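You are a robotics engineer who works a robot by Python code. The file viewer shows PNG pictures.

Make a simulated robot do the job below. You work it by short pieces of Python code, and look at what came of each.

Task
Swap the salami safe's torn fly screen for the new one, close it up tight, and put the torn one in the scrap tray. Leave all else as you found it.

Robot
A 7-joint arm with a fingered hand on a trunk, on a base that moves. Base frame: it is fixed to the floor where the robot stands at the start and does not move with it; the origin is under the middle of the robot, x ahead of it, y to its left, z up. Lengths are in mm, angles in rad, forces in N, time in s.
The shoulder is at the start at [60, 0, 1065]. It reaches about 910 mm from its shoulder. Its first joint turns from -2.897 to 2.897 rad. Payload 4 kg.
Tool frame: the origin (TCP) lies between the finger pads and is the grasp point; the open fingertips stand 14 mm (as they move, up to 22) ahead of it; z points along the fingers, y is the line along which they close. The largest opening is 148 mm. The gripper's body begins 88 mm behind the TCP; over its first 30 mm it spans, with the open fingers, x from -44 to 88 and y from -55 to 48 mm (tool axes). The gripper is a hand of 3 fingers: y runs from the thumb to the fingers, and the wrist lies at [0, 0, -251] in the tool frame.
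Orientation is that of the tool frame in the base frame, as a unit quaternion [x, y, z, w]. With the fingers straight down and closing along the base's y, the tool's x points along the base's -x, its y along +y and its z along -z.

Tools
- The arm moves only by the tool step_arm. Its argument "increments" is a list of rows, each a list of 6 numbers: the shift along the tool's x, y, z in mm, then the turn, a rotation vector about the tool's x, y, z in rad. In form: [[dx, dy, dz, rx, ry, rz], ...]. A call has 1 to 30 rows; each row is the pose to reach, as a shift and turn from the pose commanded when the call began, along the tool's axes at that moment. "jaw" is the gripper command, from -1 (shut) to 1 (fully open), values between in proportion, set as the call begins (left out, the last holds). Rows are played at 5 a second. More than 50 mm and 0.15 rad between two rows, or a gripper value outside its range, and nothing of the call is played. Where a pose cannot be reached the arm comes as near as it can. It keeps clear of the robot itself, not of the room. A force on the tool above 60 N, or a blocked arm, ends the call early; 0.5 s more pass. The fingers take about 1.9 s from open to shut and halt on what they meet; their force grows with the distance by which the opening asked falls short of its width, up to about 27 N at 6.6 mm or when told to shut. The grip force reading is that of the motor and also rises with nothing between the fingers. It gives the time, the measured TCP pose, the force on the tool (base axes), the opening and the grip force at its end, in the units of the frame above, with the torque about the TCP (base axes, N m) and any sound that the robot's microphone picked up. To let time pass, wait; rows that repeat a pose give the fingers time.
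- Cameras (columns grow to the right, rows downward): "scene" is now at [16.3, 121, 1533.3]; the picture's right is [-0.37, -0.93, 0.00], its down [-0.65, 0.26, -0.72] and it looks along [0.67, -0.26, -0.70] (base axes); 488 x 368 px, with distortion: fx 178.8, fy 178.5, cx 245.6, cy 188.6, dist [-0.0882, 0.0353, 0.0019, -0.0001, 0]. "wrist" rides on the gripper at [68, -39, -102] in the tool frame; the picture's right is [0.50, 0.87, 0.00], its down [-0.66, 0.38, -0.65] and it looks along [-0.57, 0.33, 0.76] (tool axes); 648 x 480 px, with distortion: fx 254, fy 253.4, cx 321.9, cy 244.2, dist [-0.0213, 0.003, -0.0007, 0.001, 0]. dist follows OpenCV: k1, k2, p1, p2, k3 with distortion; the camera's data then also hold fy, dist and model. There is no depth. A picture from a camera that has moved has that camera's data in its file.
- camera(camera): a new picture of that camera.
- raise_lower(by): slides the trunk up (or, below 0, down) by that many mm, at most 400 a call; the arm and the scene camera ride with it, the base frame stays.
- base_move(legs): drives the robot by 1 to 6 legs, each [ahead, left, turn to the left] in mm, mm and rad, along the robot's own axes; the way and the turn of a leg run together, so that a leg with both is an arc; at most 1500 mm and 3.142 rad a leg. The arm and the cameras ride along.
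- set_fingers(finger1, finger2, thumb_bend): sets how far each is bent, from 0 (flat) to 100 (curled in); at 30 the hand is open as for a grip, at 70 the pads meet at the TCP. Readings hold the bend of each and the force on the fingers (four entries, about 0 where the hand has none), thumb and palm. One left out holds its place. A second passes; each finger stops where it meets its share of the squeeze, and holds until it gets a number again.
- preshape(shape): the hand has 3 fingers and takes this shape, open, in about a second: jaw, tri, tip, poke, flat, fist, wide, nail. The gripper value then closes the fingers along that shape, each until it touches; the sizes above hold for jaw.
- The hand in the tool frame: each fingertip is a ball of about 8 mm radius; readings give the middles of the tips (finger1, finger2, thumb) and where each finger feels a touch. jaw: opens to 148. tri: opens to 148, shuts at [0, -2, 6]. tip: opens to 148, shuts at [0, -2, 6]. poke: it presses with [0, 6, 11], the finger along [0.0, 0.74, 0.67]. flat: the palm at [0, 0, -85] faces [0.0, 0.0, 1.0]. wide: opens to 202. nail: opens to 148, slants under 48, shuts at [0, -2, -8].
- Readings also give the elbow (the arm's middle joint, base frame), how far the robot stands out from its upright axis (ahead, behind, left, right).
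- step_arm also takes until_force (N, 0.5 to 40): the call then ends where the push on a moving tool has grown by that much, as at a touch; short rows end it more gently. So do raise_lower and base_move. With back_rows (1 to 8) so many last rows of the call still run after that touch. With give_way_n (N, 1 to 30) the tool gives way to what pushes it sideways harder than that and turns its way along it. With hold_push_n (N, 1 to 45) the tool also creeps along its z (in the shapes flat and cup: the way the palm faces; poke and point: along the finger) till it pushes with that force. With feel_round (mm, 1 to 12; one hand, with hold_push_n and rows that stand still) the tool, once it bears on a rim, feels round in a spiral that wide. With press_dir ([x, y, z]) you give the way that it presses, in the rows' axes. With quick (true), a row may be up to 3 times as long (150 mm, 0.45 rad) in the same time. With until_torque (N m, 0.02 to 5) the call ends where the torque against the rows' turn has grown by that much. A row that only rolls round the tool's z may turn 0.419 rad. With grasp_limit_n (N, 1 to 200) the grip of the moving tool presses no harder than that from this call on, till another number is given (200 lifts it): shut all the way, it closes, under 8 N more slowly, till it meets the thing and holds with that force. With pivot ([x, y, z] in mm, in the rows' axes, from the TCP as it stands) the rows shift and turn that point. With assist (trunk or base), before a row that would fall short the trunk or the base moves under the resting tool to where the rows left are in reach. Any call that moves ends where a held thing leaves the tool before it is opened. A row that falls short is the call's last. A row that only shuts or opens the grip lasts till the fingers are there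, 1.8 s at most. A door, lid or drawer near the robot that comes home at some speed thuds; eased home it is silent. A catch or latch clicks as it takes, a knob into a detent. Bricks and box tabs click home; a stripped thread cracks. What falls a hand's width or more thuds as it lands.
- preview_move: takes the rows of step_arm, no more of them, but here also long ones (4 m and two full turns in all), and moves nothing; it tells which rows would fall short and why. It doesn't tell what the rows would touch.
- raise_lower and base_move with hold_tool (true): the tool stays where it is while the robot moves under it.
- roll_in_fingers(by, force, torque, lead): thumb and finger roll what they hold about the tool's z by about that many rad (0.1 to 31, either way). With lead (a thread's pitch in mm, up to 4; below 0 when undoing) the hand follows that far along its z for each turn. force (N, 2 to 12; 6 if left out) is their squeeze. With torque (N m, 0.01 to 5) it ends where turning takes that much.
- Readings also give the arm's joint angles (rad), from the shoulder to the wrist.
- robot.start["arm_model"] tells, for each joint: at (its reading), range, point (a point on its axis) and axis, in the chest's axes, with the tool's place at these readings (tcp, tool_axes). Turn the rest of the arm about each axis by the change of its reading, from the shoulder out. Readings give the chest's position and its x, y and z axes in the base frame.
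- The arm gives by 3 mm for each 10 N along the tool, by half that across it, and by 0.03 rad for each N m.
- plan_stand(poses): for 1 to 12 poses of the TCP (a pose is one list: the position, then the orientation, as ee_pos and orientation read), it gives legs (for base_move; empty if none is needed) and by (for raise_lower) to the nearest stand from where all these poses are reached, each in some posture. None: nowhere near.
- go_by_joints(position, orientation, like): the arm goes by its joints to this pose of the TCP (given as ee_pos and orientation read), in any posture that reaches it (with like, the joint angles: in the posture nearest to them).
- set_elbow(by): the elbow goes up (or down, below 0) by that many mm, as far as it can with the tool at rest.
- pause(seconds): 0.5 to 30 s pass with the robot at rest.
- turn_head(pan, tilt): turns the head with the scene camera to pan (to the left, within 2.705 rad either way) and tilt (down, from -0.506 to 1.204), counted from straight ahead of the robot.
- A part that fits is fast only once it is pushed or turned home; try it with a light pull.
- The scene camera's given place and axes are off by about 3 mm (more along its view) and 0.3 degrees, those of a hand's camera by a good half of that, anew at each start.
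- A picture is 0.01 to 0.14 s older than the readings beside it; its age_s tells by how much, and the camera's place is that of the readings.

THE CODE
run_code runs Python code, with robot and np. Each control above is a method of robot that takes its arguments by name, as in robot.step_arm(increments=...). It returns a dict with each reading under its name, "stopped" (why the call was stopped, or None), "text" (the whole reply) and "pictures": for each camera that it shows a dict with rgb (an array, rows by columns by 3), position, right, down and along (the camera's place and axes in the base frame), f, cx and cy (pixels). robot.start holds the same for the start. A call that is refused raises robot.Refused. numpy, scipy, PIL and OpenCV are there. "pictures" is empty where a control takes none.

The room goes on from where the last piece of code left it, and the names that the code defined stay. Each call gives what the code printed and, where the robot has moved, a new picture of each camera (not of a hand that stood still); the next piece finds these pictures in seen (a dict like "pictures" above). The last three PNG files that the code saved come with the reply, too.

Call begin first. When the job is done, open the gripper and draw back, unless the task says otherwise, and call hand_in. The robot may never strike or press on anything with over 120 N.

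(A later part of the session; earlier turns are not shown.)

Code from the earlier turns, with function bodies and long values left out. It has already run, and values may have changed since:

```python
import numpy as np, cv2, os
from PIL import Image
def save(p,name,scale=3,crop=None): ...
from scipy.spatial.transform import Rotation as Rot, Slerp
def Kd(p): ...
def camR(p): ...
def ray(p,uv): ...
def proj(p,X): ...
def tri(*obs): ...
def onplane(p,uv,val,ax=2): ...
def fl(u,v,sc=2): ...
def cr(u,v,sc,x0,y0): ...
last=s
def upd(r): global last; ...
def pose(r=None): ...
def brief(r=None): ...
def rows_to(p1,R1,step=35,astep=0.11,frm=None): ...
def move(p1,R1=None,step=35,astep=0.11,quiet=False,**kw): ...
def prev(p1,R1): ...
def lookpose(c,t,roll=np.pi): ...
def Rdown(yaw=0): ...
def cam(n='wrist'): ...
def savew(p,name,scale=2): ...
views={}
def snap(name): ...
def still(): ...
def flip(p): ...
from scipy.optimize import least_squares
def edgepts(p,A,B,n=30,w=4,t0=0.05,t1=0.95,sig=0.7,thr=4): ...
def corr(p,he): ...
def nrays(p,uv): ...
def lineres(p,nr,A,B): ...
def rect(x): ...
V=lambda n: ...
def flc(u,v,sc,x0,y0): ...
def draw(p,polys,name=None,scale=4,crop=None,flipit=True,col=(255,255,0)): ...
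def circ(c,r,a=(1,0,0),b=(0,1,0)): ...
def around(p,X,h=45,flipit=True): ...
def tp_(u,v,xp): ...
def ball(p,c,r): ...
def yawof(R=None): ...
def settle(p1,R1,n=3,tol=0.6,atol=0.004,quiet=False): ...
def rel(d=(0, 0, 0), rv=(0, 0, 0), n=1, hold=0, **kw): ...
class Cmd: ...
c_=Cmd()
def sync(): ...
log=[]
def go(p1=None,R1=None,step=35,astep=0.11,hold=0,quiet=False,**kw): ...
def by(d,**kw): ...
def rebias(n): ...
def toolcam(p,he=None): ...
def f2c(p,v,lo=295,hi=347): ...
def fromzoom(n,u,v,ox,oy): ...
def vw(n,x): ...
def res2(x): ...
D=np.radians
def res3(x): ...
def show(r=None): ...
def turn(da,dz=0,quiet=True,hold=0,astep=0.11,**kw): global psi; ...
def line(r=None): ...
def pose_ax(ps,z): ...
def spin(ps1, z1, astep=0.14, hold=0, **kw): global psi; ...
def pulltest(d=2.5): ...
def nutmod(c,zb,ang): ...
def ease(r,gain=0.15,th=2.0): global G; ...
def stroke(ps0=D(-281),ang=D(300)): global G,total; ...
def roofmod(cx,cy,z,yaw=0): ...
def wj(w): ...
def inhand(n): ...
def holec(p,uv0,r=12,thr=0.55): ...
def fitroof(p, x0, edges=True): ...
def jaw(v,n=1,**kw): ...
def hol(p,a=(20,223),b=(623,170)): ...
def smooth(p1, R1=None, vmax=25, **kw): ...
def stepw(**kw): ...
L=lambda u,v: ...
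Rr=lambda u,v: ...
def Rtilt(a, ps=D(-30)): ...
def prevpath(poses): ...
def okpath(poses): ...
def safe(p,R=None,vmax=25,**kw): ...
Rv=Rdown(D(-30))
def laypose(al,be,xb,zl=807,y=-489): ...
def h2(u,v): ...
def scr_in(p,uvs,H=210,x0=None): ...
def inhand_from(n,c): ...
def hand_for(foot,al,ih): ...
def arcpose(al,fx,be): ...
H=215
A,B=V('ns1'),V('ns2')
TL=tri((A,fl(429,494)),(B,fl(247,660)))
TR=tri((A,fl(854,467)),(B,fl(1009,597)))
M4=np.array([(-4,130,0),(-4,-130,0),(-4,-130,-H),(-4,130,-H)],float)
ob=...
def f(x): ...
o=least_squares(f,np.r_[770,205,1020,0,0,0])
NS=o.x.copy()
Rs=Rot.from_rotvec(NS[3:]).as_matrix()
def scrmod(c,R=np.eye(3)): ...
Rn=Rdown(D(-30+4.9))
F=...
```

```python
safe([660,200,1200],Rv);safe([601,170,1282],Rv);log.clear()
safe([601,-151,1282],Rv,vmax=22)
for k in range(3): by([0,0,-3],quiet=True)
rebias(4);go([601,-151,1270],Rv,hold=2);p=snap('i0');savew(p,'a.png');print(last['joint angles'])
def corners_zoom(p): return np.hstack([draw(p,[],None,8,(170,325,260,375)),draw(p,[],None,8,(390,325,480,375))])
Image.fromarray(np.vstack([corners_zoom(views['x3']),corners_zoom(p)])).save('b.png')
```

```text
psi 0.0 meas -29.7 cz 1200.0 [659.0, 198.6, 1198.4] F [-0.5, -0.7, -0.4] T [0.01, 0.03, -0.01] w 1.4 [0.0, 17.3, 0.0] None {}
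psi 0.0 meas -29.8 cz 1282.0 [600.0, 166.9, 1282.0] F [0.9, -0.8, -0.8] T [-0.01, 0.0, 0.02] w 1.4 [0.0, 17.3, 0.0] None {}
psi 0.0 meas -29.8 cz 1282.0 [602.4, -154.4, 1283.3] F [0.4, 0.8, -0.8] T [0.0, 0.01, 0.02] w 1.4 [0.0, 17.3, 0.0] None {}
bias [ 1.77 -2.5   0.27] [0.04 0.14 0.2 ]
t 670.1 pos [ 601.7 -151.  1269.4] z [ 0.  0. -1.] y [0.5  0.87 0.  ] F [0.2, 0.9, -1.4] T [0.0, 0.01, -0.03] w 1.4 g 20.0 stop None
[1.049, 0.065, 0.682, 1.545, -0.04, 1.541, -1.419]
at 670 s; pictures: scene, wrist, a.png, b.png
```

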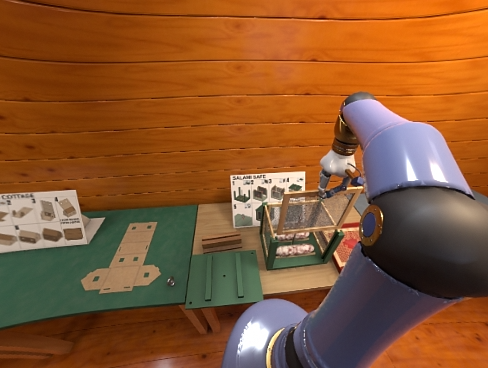

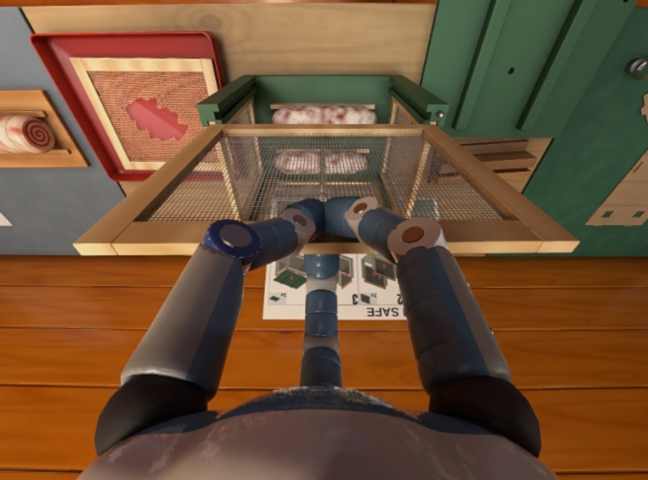

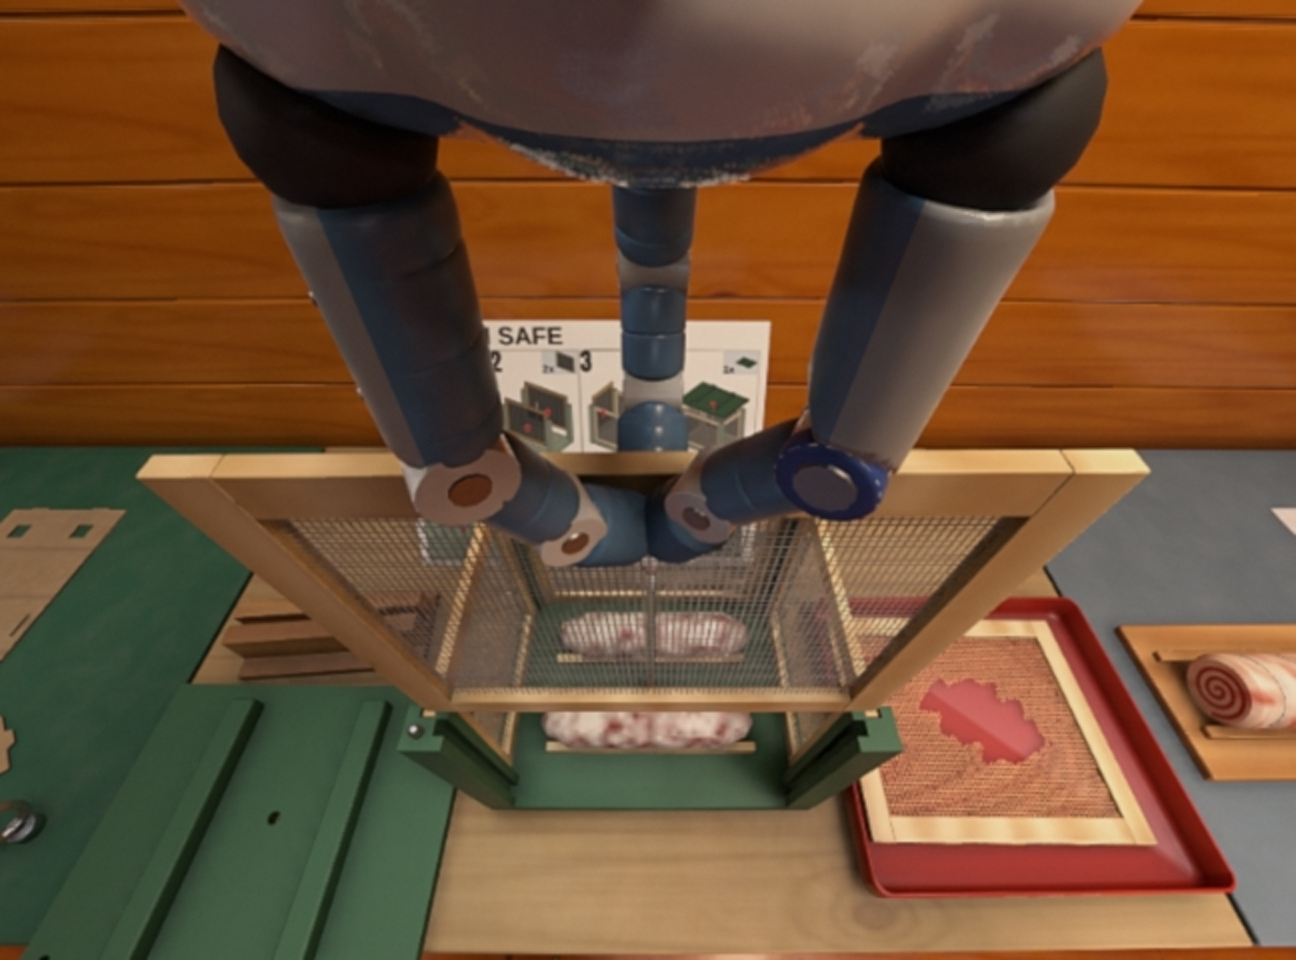

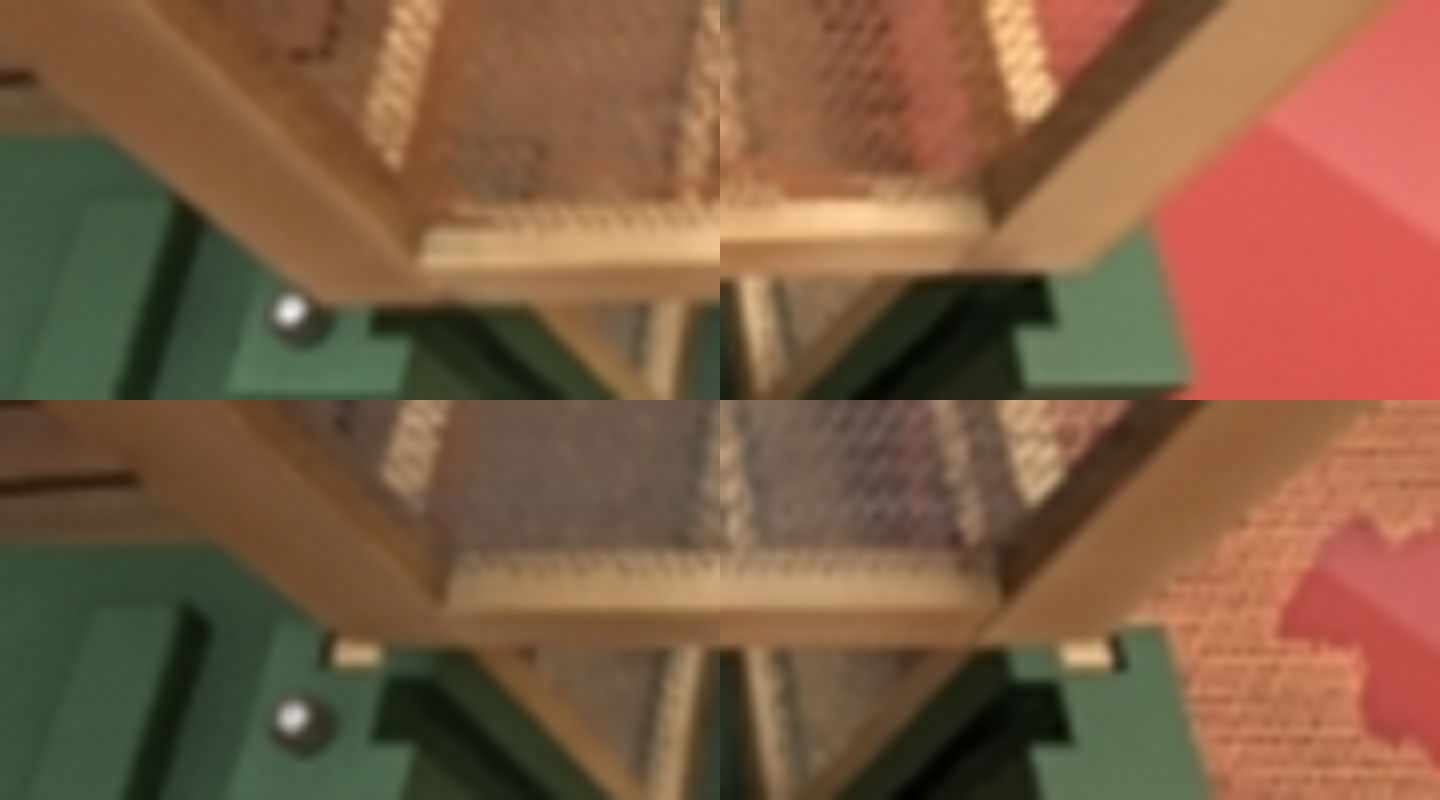

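```python
ZP=1041.0
def fit_edges(p,edges,tf,x0,prior,w_list=(4,2),thr=5):
    x=np.array(x0,float)
    for w in w_list:
        ob=[]
        for A,B,n in edges:
            pts=edgepts(p,tf(x,A),tf(x,B),n=n,w=w,t0=0,t1=1,sig=0.5,thr=thr)
            if len(pts): ob.append((np.array(A,float),np.array(B,float),nrays(p,pts)))
        def f(x): return np.concatenate([lineres(p,nr,tf(x,A),tf(x,B)) for A,B,nr in ob]+[(x-x0)/prior*0.2])
        o=least_squares(f,x,loss='cauchy',f_scale=0.3,x_scale=prior);x=o.x
    return x,[(len(nr),round(float(np.median(lineres(p,nr,tf(x,A),tf(x,B)))),2)) for A,B,nr in ob]
tf_s=lambda x,A: Rot.from_rotvec(x[3:]).apply(np.array(A,float))+x[:3]
SE=[((-4,118,-H),(-4,-118,-H),40),((-4,130,-5),(-4,130,-H+15),30),((-4,-130,-5),(-4,-130,-H+15),30),
    ((4,126,0),(4,85,0),10),((4,-126,0),(4,-85,0),10),((-4,126,0),(-4,85,0),10),((-4,-126,0),(-4,-85,0),10)]
# posts, origin = middle of the groove line at the post tops
def tf_p(x,A): return Rot.from_rotvec([0,0,x[3]]).apply(np.array(A,float))+x[:3]
PE=[]
for sg in(1,-1):
    PE+=[((-12.5,sg*128,0),(-12.5,sg*146,0),10),((-10.5,sg*124.2,0),(-6.5,sg*124.2,0),4),((-4.65,sg*126,0),(-4.65,sg*129,0),3),((-10,sg*149.3,0),(2,sg*149.3,0),6)]
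def postmod(x):
    return [np.array([tf_p(x,(a,sg*b,0)) for a,b in[(-12.5,124.2),(-12.5,149.3),(12.5,149.3),(12.5,124.2),(4.65,124.2),(4.65,131),(-4.65,131),(-4.65,124.2),(-12.5,124.2)]]) for sg in(1,-1)]
def analyse(n,xs0,xp0=np.array([606.1,-151,ZP,0]),wl=(4,2),pic=True):
    p=V(n)
    xs,rs=fit_edges(p,SE,tf_s,xs0,np.array([5,5,5,.05,.05,.05]),wl)
    xp,rp=fit_edges(p,PE,tf_p,xp0,np.array([3,3,3,.02]),(3,2))
    fL,fR=tf_s(xs,(0,130,-H)),tf_s(xs,(0,-130,-H));gL,gR=tf_p(xp,(0,130,0)),tf_p(xp,(0,-130,0))
    print(n,'screen',xs[:3],np.degrees(xs[3:]),'posts',xp[:3],round(np.degrees(xp[3]),2),'| L',fL-gL,'R',fR-gR)
    im=None
    if pic:
        m=scrmod(xs[:3],Rot.from_rotvec(xs[3:]).as_matrix())[:2]+postmod(xp)
        im=np.hstack([draw(p,m,None,8,(170,330,260,385)),draw(p,m,None,8,(390,330,480,385))])
    return xs,xp,fL-gL,fR-gR,im,rs,rp
xs0,_=scr_in(V('i0'),[h2(*a) for a in[(137,478),(1149,473),(876,709),(427,711)]],H)
a=analyse('i0',xs0);print(a[5],a[6])
xs1,_=scr_in(V('x0'),[h2(*a) for a in[(137,487),(1149,479),(880,719),(418,724)]],H)
b=analyse('x0',xs1);print(b[5],b[6])
c=analyse('x3',xs1+[0,0,26,0,0,0])
Image.fromarray(np.vstack([a[4],b[4],c[4]])).save('a.png')
```

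```text
i0 screen [ 610.11 -147.13 1275.67] [-0.7  -0.97 -0.05] posts [ 605.61 -149.72 1040.64] 0.05 | L [ 8.39 -0.05 18.49] R [ 7.92 -0.03 21.66]
[(38, 0.08), (26, 0.01), (26, 0.31), (10, -0.1), (10, 0.02), (10, 0.16), (10, 0.1)] [(10, -0.03), (4, 0.52), (3, 0.28), (6, -0.07), (9, 0.05), (4, -0.09), (3, -0.36), (6, 0.06)]
x0 screen [ 609.47 -149.31 1248.26] [-0.15  0.79  0.42] posts [ 605.95 -150.51 1039.51] -0.0 | L [-0.41  0.63 -6.57] R [ 1.5   0.64 -5.9 ]
[(32, 0.09), (25, -0.04), (29, 0.03), (10, -0.01), (10, 0.06), (10, 0.06), (10, -0.02)] [(10, -0.04), (4, 0.45), (3, 0.56), (6, -0.08), (10, -0.01), (4, -0.19), (1, 0.13), (6, 0.11)]
x3 screen [ 607.73 -148.49 1275.47] [0.1  0.55 0.95] posts [ 604.86 -149.05 1040.33] 0.12 | L [-1.1   0.9  20.39] R [ 2.68  0.94 19.91]
at 670 s; pictures: a.png
```

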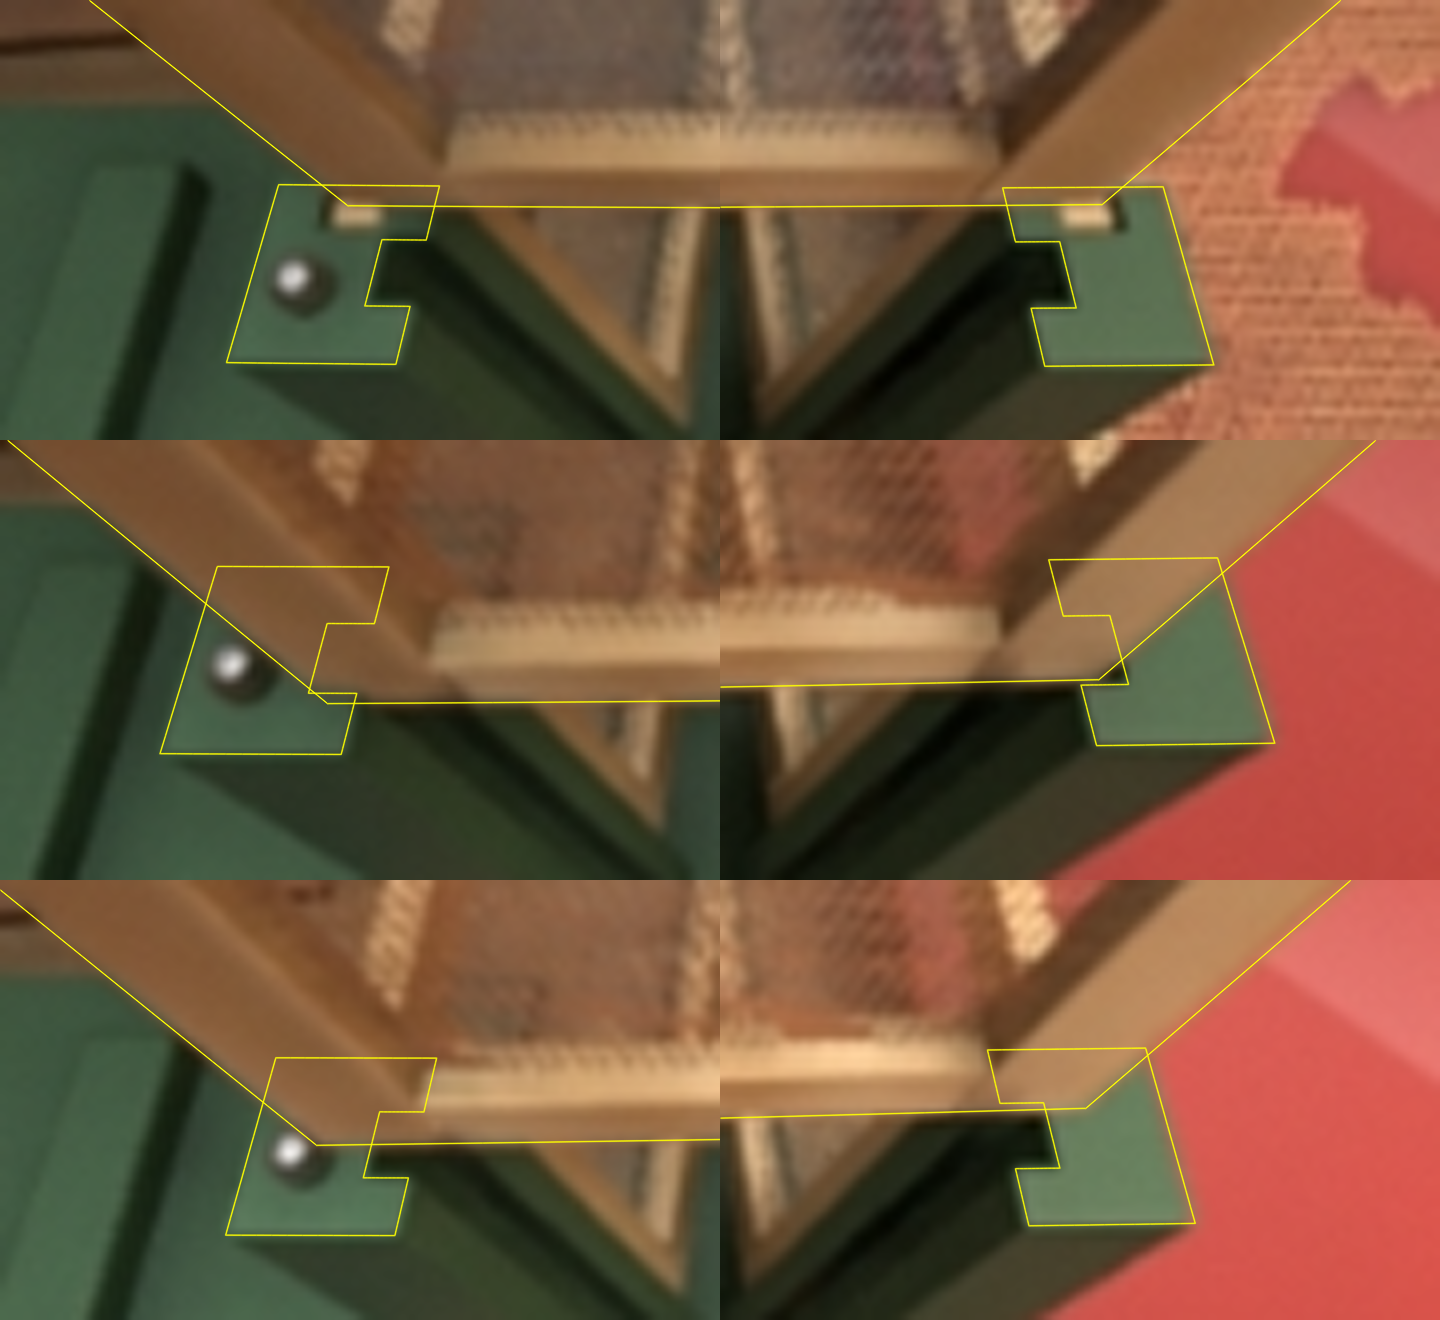

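```python
def to_hand(xs,n):
    tp,tR=views[n]['tool'];p=V(n);Rc=camR(p)
    return Rc.T@(xs[:3]-p['position']),Rc.T@Rot.from_rotvec(xs[3:]).as_matrix()
def from_hand(h,n):
    p=V(n);Rc=camR(p);return np.r_[p['position']+Rc@h[0],Rot.from_matrix(Rc@h[1]).as_rotvec()]
hs=to_hand(a[0],'i0');XP=np.array([605.7,-150.0,1040.3,0.0]);cnt=0
def look(pic=True):
    global hs,cnt
    cnt+=1;n='i%d'%cnt;snap(n);a=analyse(n,from_hand(hs,n),XP,pic=pic);hs=to_hand(a[0],n);return a
def turnabout(rv,P):
    Q=Rot.from_rotvec(rv).as_matrix();return np.array(P)+Q@(c_.p-P),Q@c_.R
p1,R1=turnabout([D(0.2),D(1.6),0],c_.p)
go(p1+[-2,-0.6,-6],R1,step=3,hold=2,quiet=True);a=look();ims=[a[4]]
TG=np.array([0.4,0.3])
def correct(a,dz=0,g=0.8):
    L_,R_=a[2],a[3];m=(L_+R_)/2;yaw=(R_[0]-L_[0])/260
    p1,R1=turnabout([0,0,-yaw*g],c_.p)
    go(p1+np.r_[(TG-m[:2])*g,dz],R1,step=2,hold=2,quiet=True)
correct(a,-5);a=look();ims.append(a[4])
correct(a,-3);a=look();ims.append(a[4]);line()
Image.fromarray(np.vstack(ims)).save('a.png')
```

```text
i1 screen [ 607.83 -147.41 1270.44] [-0.54  0.89 -0.45] posts [ 605.53 -150.63 1040.81] -0.03 | L [-0.09  1.19 13.42] R [-1.98  1.21 15.9 ]
i2 screen [ 606.87 -147.51 1265.51] [-0.48  0.96  0.07] posts [ 604.36 -149.65 1040.72] -0.0 | L [-1.25  0.32  8.74] R [-0.89  0.33 10.92]
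i3 screen [ 610.19 -148.73 1263.08] [-0.3   0.92  0.12] posts [ 606.18 -150.09 1040.36] 0.1 | L [0.51 0.23 7.07] R [0.6  0.23 8.44]
psi 0.0 meas -29.6 cz 1256.0 [601.1, -152.4, 1257.1] F [0.3, 0.3, -0.9] T [0.01, 0.01, -0.02] w 1.4 [0.0, 17.3, 0.0] None {}
at 673 s; pictures: scene, wrist, a.png
```

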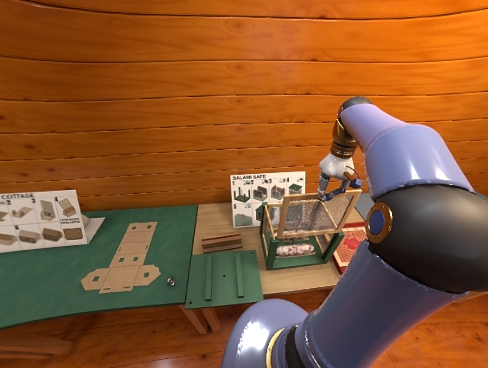

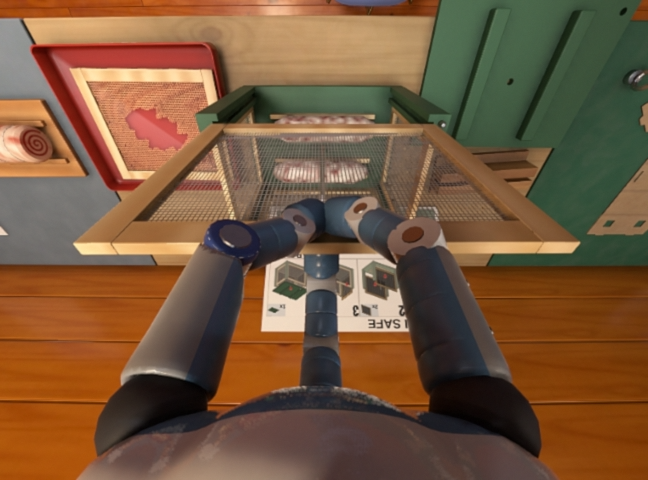

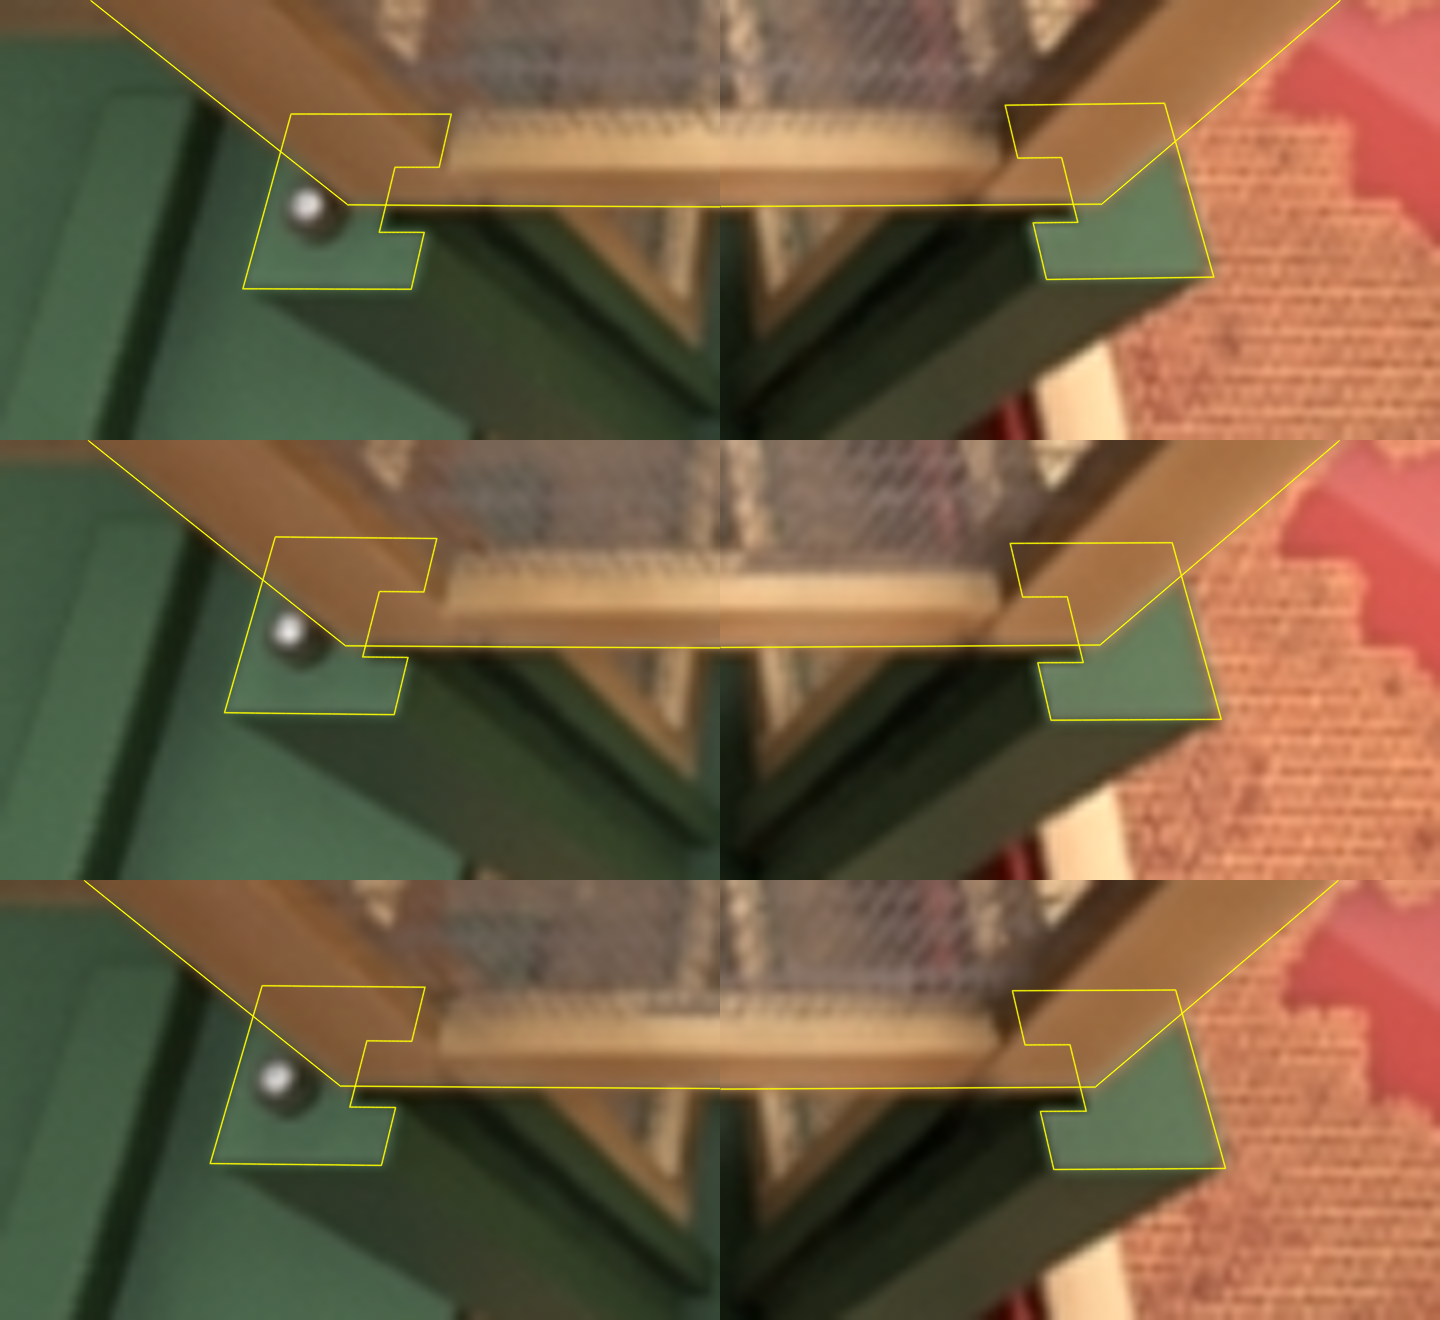

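```python
ims=[]
for dz in [-3,-2,-2,-2,-3]:
    correct(a,dz,0.7);a=look();ims.append(a[4]);line()
    if last['wrist_force'][2]>1.5: break
Image.fromarray(np.vstack(ims[-3:])).save('a.png')
```

```text
i4 screen [ 609.17 -148.21 1260.71] [-0.5   0.86  0.1 ] posts [ 605.16 -149.44 1040.63] 0.1 | L [ 0.8  -0.64  3.98] R [ 0.8  -0.63  6.23]
psi 0.0 meas -29.6 cz 1253.0 [600.0, -152.2, 1253.6] F [-0.3, 0.8, -0.3] T [0.0, -0.01, 0.03] w 1.4 [0.0, 17.3, 0.0] None {}
i5 screen [ 609.33 -148.1  1257.61] [-0.48  0.86  0.11] posts [ 606.26 -149.81 1040.78] 0.07 | L [-0.24 -0.11  0.77] R [-0.05 -0.1   2.96]
psi 0.0 meas -29.6 cz 1251.0 [600.6, -152.2, 1250.7] F [-0.7, 0.1, -0.6] T [-0.01, -0.04, 0.02] w 1.4 [0.0, 17.3, 0.1] None {}
i6 screen [ 609.65 -147.06 1256.48] [-0.62  0.92  0.  ] posts [ 605.31 -150.12 1041.38] 0.01 | L [ 0.91  0.72 -1.26] R [0.89 0.74 1.55]
psi 0.0 meas -29.7 cz 1249.0 [600.6, -150.8, 1250.5] F [-0.2, -0.5, -1.2] T [0.01, -0.03, -0.02] w 1.4 [0.0, 17.3, 0.0] None {}
i7 screen [ 609.13 -147.48 1253.3 ] [-0.51  0.9   0.02] posts [ 604.53 -148.86 1039.64] -0.04 | L [ 1.09 -0.54 -2.47] R [ 1.38 -0.53 -0.16]
psi 0.0 meas -29.6 cz 1247.0 [600.4, -151.9, 1247.5] F [0.5, -0.2, -1.1] T [-0.03, 0.0, 0.01] w 1.4 [0.0, 17.1, 0.1] None {}
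i8 screen [ 608.55 -146.57 1251.52] [-0.49  0.94  0.06] posts [ 604.73 -148.92 1041.91] 0.0 | L [ 0.17  0.52 -6.45] R [ 0.44  0.53 -4.25]
psi 0.0 meas -29.7 cz 1244.0 [600.8, -151.8, 1243.5] F [0.2, 0.9, -0.9] T [0.0, 0.0, 0.02] w 1.4 [0.0, 17.4, 0.0] None {}
at 678 s; pictures: scene, wrist, a.png
```

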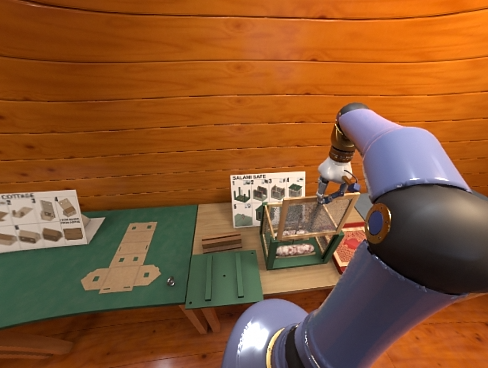

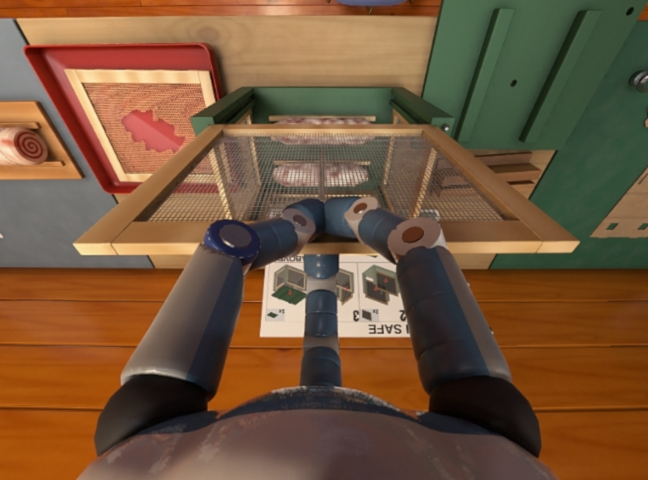

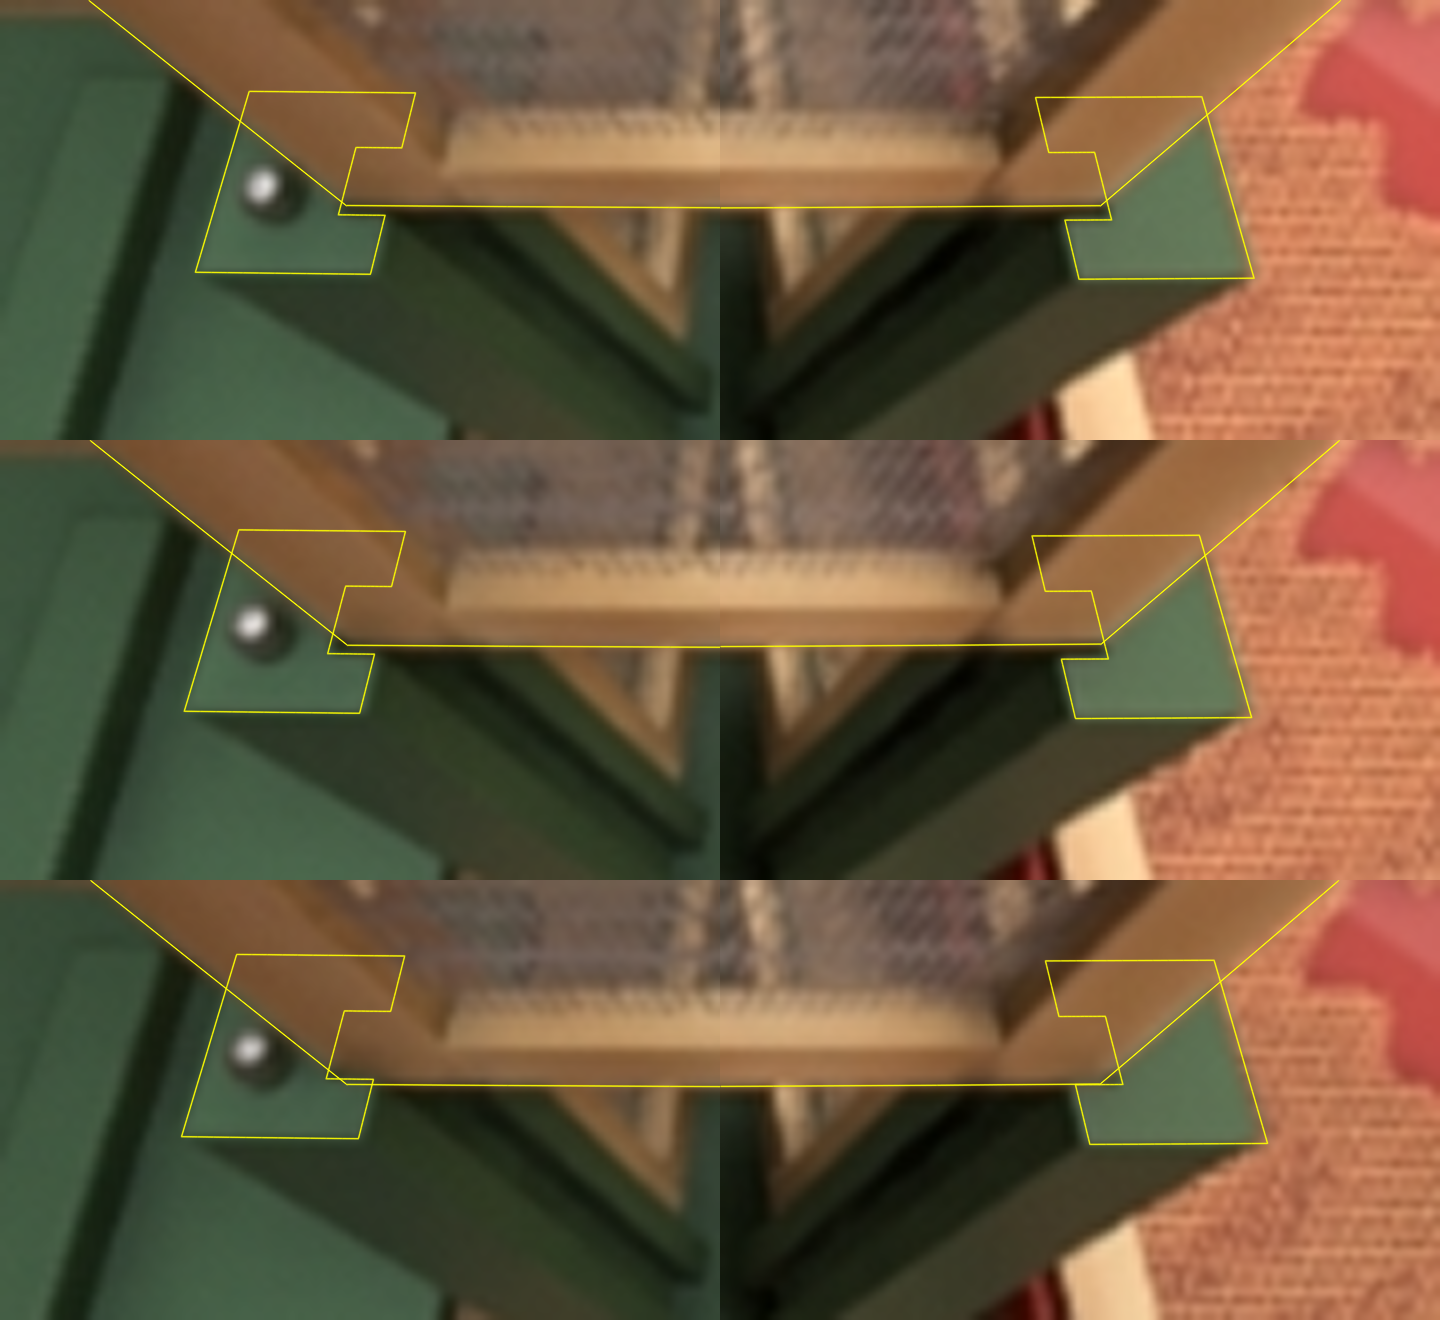

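```python
ims=[]
for d in [(0,0,-4),(0,0,-6),(0,-0.3,-10)]:
    by(d,step=2,hold=1,quiet=True);a=look();ims.append(a[4]);line()
    if last['wrist_force'][2]>1.5: break
Image.fromarray(np.vstack([corners_zoom(views['i%d'%k]) for k in range(cnt-len(ims)+1,cnt+1)])).save('a.png')
```

```text
i9 screen [ 607.83 -147.42 1246.07] [-0.65  0.64  0.06] posts [ 605.69 -150.11 1040.37] 0.1 | L [ -0.17   0.25 -10.74] R [-0.32  0.26 -7.8 ]
psi 0.0 meas -29.6 cz 1240.0 [599.1, -151.4, 1239.0] F [0.3, -0.4, -0.6] T [-0.01, 0.0, -0.01] w 1.4 [0.0, 17.3, 0.1] None {}
i10 screen [ 608.52 -147.76 1239.87] [-0.63  0.82  0.04] posts [ 605.65 -150.15 1040.66] 0.06 | L [ -0.16   0.04 -17.18] R [ -0.23   0.05 -14.34]
psi 0.0 meas -29.6 cz 1234.0 [599.3, -151.6, 1233.0] F [-0.4, -0.2, -1.1] T [0.0, 0.04, 0.0] w 1.4 [0.0, 17.3, 0.1] None {}
i11 screen [ 607.64 -145.57 1229.8 ] [-0.55  0.65  0.1 ] posts [ 605.39 -147.79 1040.48] 0.04 | L [ -0.33   0.15 -26.9 ] R [ -0.03   0.16 -24.41]
psi 0.0 meas -29.6 cz 1224.0 [598.7, -150.8, 1222.5] F [-0.2, -0.1, -1.4] T [0.01, 0.03, 0.01] w 1.4 [0.0, 17.3, 0.0] None {}
at 681 s; pictures: scene, wrist, a.png
```

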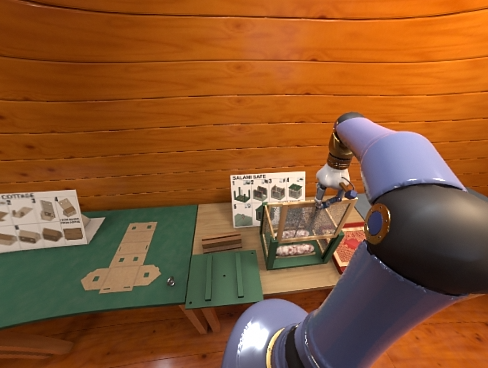

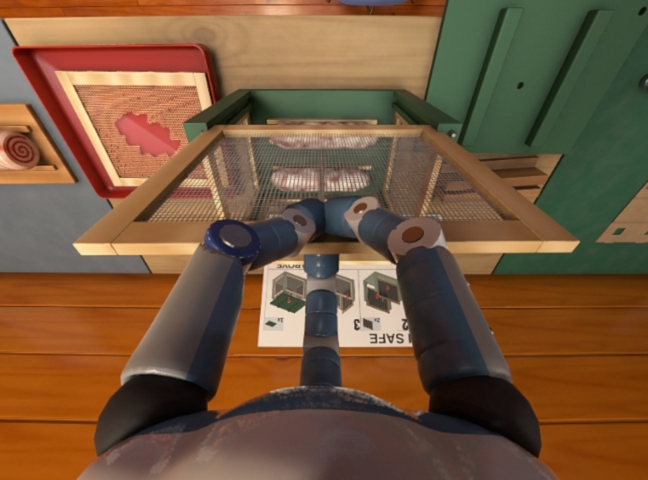

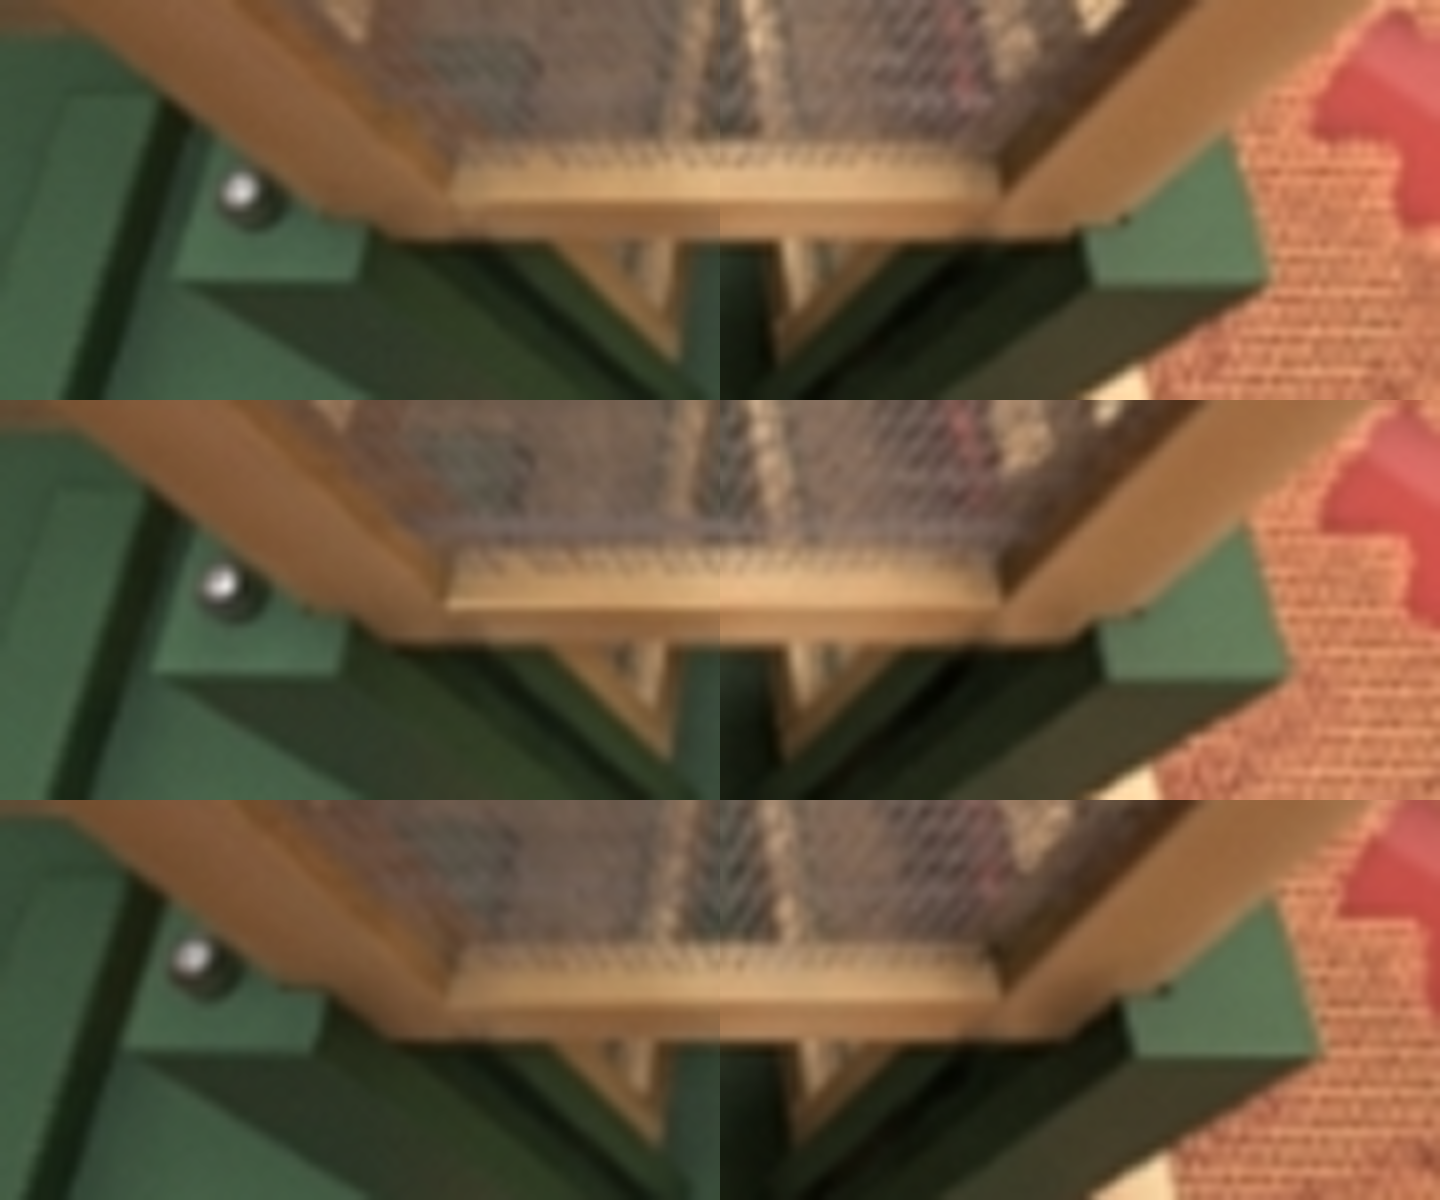

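```python
while c_.p[2]>1040.5:
    dz=min(20,c_.p[2]-1040)
    r=by([0,-0.1,-dz],step=5,quiet=True,hold=1);line()
    F=np.array(r['wrist_force'])
    if r['stopped'] or np.linalg.norm(F)>6: break
    if np.linalg.norm(F[:2])>1.3: by(np.r_[F[:2]*0.25,0],quiet=True)
else:
    for k in range(14):
        r=by([0,0,-1.2],quiet=True,hold=1);line()
        if r['wrist_force'][2]>3: break
show();snap('seat');savew(views['seat'],'a.png')
```

```text
psi 0.0 meas -29.6 cz 1204.0 [600.2, -150.6, 1203.2] F [0.2, -0.8, -1.2] T [0.01, 0.01, -0.02] w 1.4 [0.1, 17.3, 0.0] None {}
psi 0.0 meas -29.6 cz 1184.0 [600.5, -152.2, 1183.9] F [-0.2, 0.6, -1.1] T [0.04, 0.0, -0.02] w 1.4 [0.0, 17.3, 0.1] None {}
psi 0.0 meas -29.7 cz 1164.0 [599.3, -151.9, 1164.5] F [-0.1, 0.4, -1.7] T [0.0, 0.0, 0.0] w 1.4 [0.0, 17.3, 0.0] None {}
psi 0.0 meas -29.7 cz 1144.0 [600.4, -151.3, 1142.9] F [-0.4, -0.3, 0.1] T [0.03, -0.04, 0.01] w 1.4 [0.0, 17.3, 0.0] None {}
psi 0.0 meas -29.7 cz 1124.0 [598.9, -152.1, 1127.7] F [-3.2, -3.0, 3.5] T [0.0, 0.01, 0.0] w 1.4 [0.0, 17.3, 0.0] None {}
psi 0.0 meas -29.8 cz 1104.0 [599.3, -153.1, 1104.3] F [-0.1, 0.1, -0.5] T [0.02, 0.02, -0.03] w 1.4 [0.1, 17.9, 0.1] None {}
psi 0.0 meas -29.8 cz 1084.0 [598.7, -152.2, 1084.4] F [-1.8, -2.1, 1.2] T [-0.03, -0.01, 0.02] w 1.4 [0.0, 17.7, 0.0] None {}
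psi 0.0 meas -29.7 cz 1064.0 [599.4, -153.4, 1061.9] F [-1.4, 0.1, 0.6] T [0.01, 0.01, 0.0] w 1.4 [0.0, 18.0, 0.0] None {}
psi 0.0 meas -29.6 cz 1044.0 [598.6, -154.4, 1044.7] F [0.0, 0.8, -0.8] T [0.01, -0.02, 0.02] w 1.4 [0.0, 18.4, 0.0] None {}
psi 0.0 meas -29.7 cz 1040.0 [598.5, -153.2, 1039.8] F [-1.9, 0.8, -0.8] T [0.02, 0.01, -0.02] w 1.4 [0.0, 17.9, 0.1] None {}
psi 0.0 meas -29.6 cz 1038.8 [600.3, -154.4, 1040.1] F [-1.3, -0.2, -1.2] T [-0.01, 0.03, 0.0] w 1.4 [0.0, 18.4, 0.0] None {}
psi 0.0 meas -29.6 cz 1037.6 [597.4, -154.4, 1038.3] F [0.6, 0.0, -0.1] T [0.01, 0.06, -0.02] w 1.4 [0.0, 18.5, 0.1] None {}
psi 0.0 meas -29.6 cz 1036.4 [599.1, -153.3, 1036.8] F [-0.5, -0.2, -0.7] T [-0.03, 0.05, -0.01] w 1.4 [0.0, 18.1, 0.0] None {}
psi 0.0 meas -29.7 cz 1035.2 [598.3, -153.8, 1035.5] F [0.2, 0.4, -0.5] T [0.03, 0.02, 0.0] w 1.4 [0.1, 18.3, 0.1] None {}
psi 0.0 meas -29.7 cz 1034.0 [598.7, -153.5, 1034.8] F [-0.3, 0.3, -0.5] T [-0.04, 0.01, 0.02] w 1.4 [0.0, 18.2, 0.0] None {}
psi 0.0 meas -29.7 cz 1032.8 [599.3, -153.3, 1031.8] F [0.3, 0.8, -1.2] T [-0.05, 0.02, -0.01] w 1.4 [0.1, 18.3, 0.0] None {}
psi 0.0 meas -29.7 cz 1031.6 [598.9, -152.6, 1032.1] F [0.3, 0.8, -0.9] T [-0.02, 0.0, 0.02] w 1.4 [0.0, 18.3, 0.0] None {}
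psi 0.0 meas -29.7 cz 1030.4 [598.6, -152.7, 1030.5] F [-0.6, -1.0, 1.3] T [-0.01, 0.03, 0.0] w 1.4 [0.0, 18.5, 0.0] None {}
psi 0.0 meas -29.6 cz 1029.2 [598.6, -152.7, 1030.1] F [-0.1, -0.5, 6.1] T [0.02, -0.05, -0.02] w 1.4 [0.1, 18.8, 0.0] None {}
    {'finger forces': [0.1, 18.8, 0.0, 0.1, 0.0, 0.0], 'fingertips': [[4.9, 4.9, 5.3], [-14.2, 7.6, 5.6], [0.7, -3.3, 6.7]], 'touch': [None, [-10.4, 6.0, 4.6], None]}
at 700 s; pictures: scene, wrist, a.png
```

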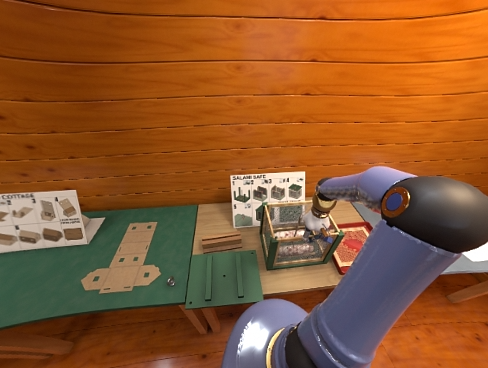

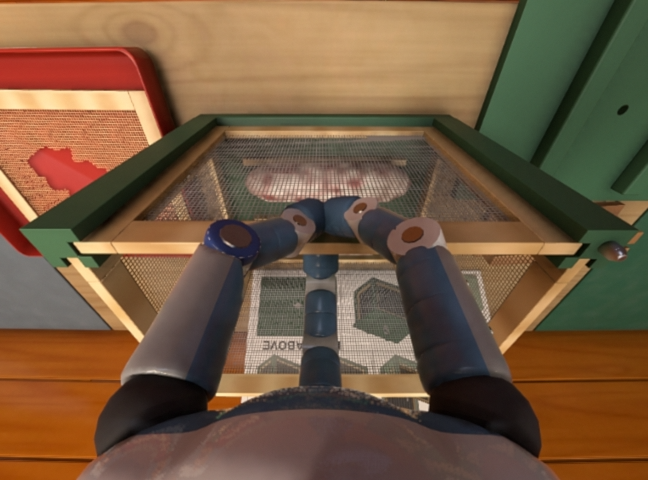

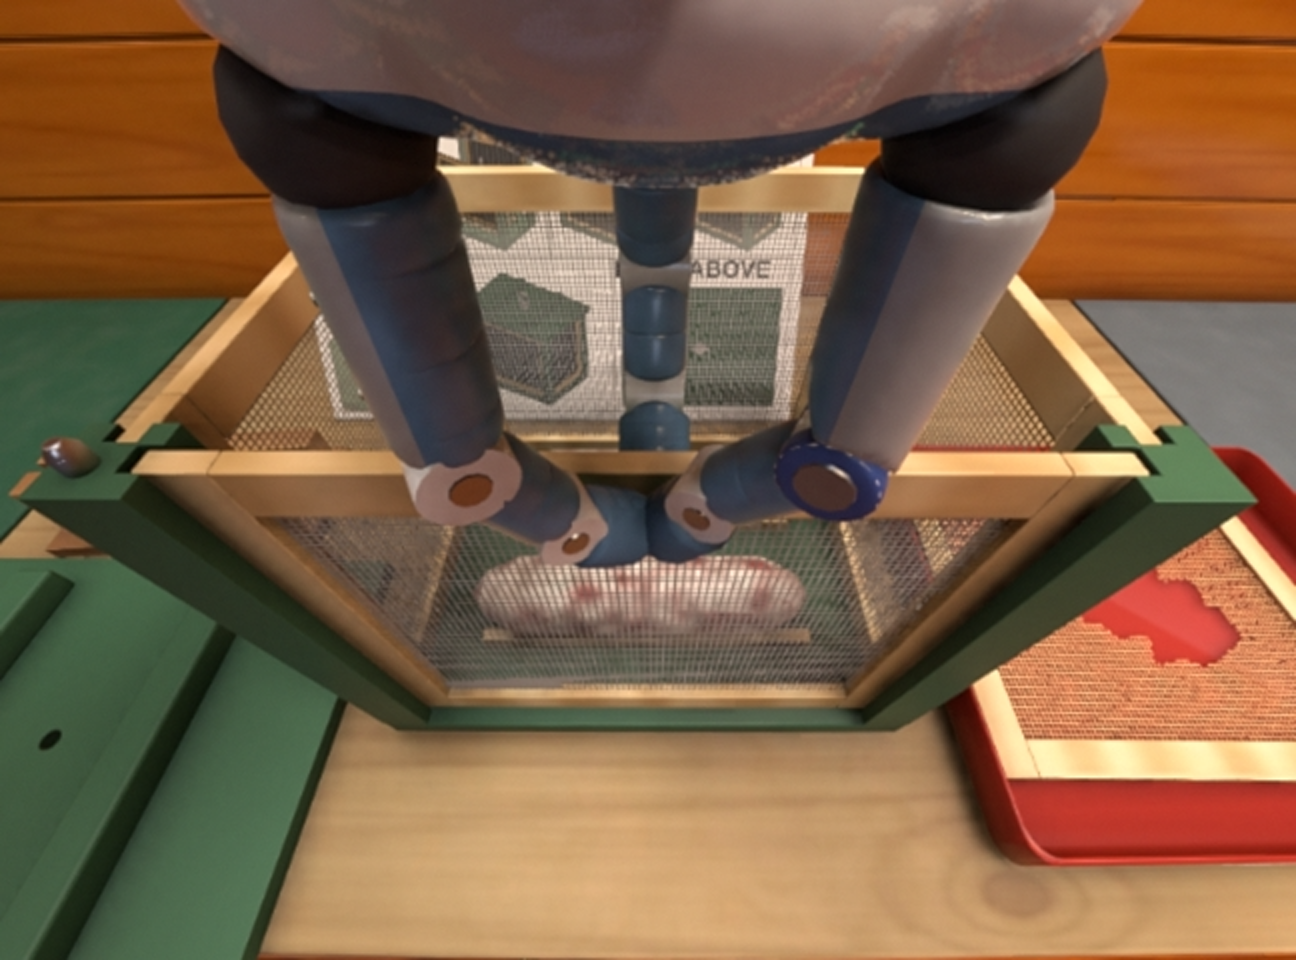

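```python
by([0,0,1],quiet=True);jaw(wj(30),3);jaw(wj(60),2);line()
by([0,0,70],step=12,quiet=True);upd(robot.preshape(shape='wide'))
go([640,-150,1100],Rv,hold=2,quiet=True);snap('q1');savew(views['q1'],'a.png')
go([703,-135,1130],Rdown(0),hold=2,quiet=True);snap('q2')
go([703,-150,1150],Rdown(D(-120)),hold=2,quiet=True);snap('q3');savew(views['q3'],'b.png')
go([720,-150,1150],Rdown(D(-210)),hold=2,quiet=True);snap('q4');savew(views['q4'],'c.png');print(last['joint angles'],last['stopped'])
```

```text
psi 0.0 meas -29.7 cz 1030.2 [599.0, -154.0, 1032.2] F [-0.9, -0.1, 0.0] T [0.03, 0.0, 0.0] w 59.0 [0.0, 0.1, 0.0] None {}
[0.403, 0.415, 0.134, 1.421, -0.058, 1.307, 1.829] None
at 719 s; pictures: scene, wrist, a.png, b.png, c.png
```

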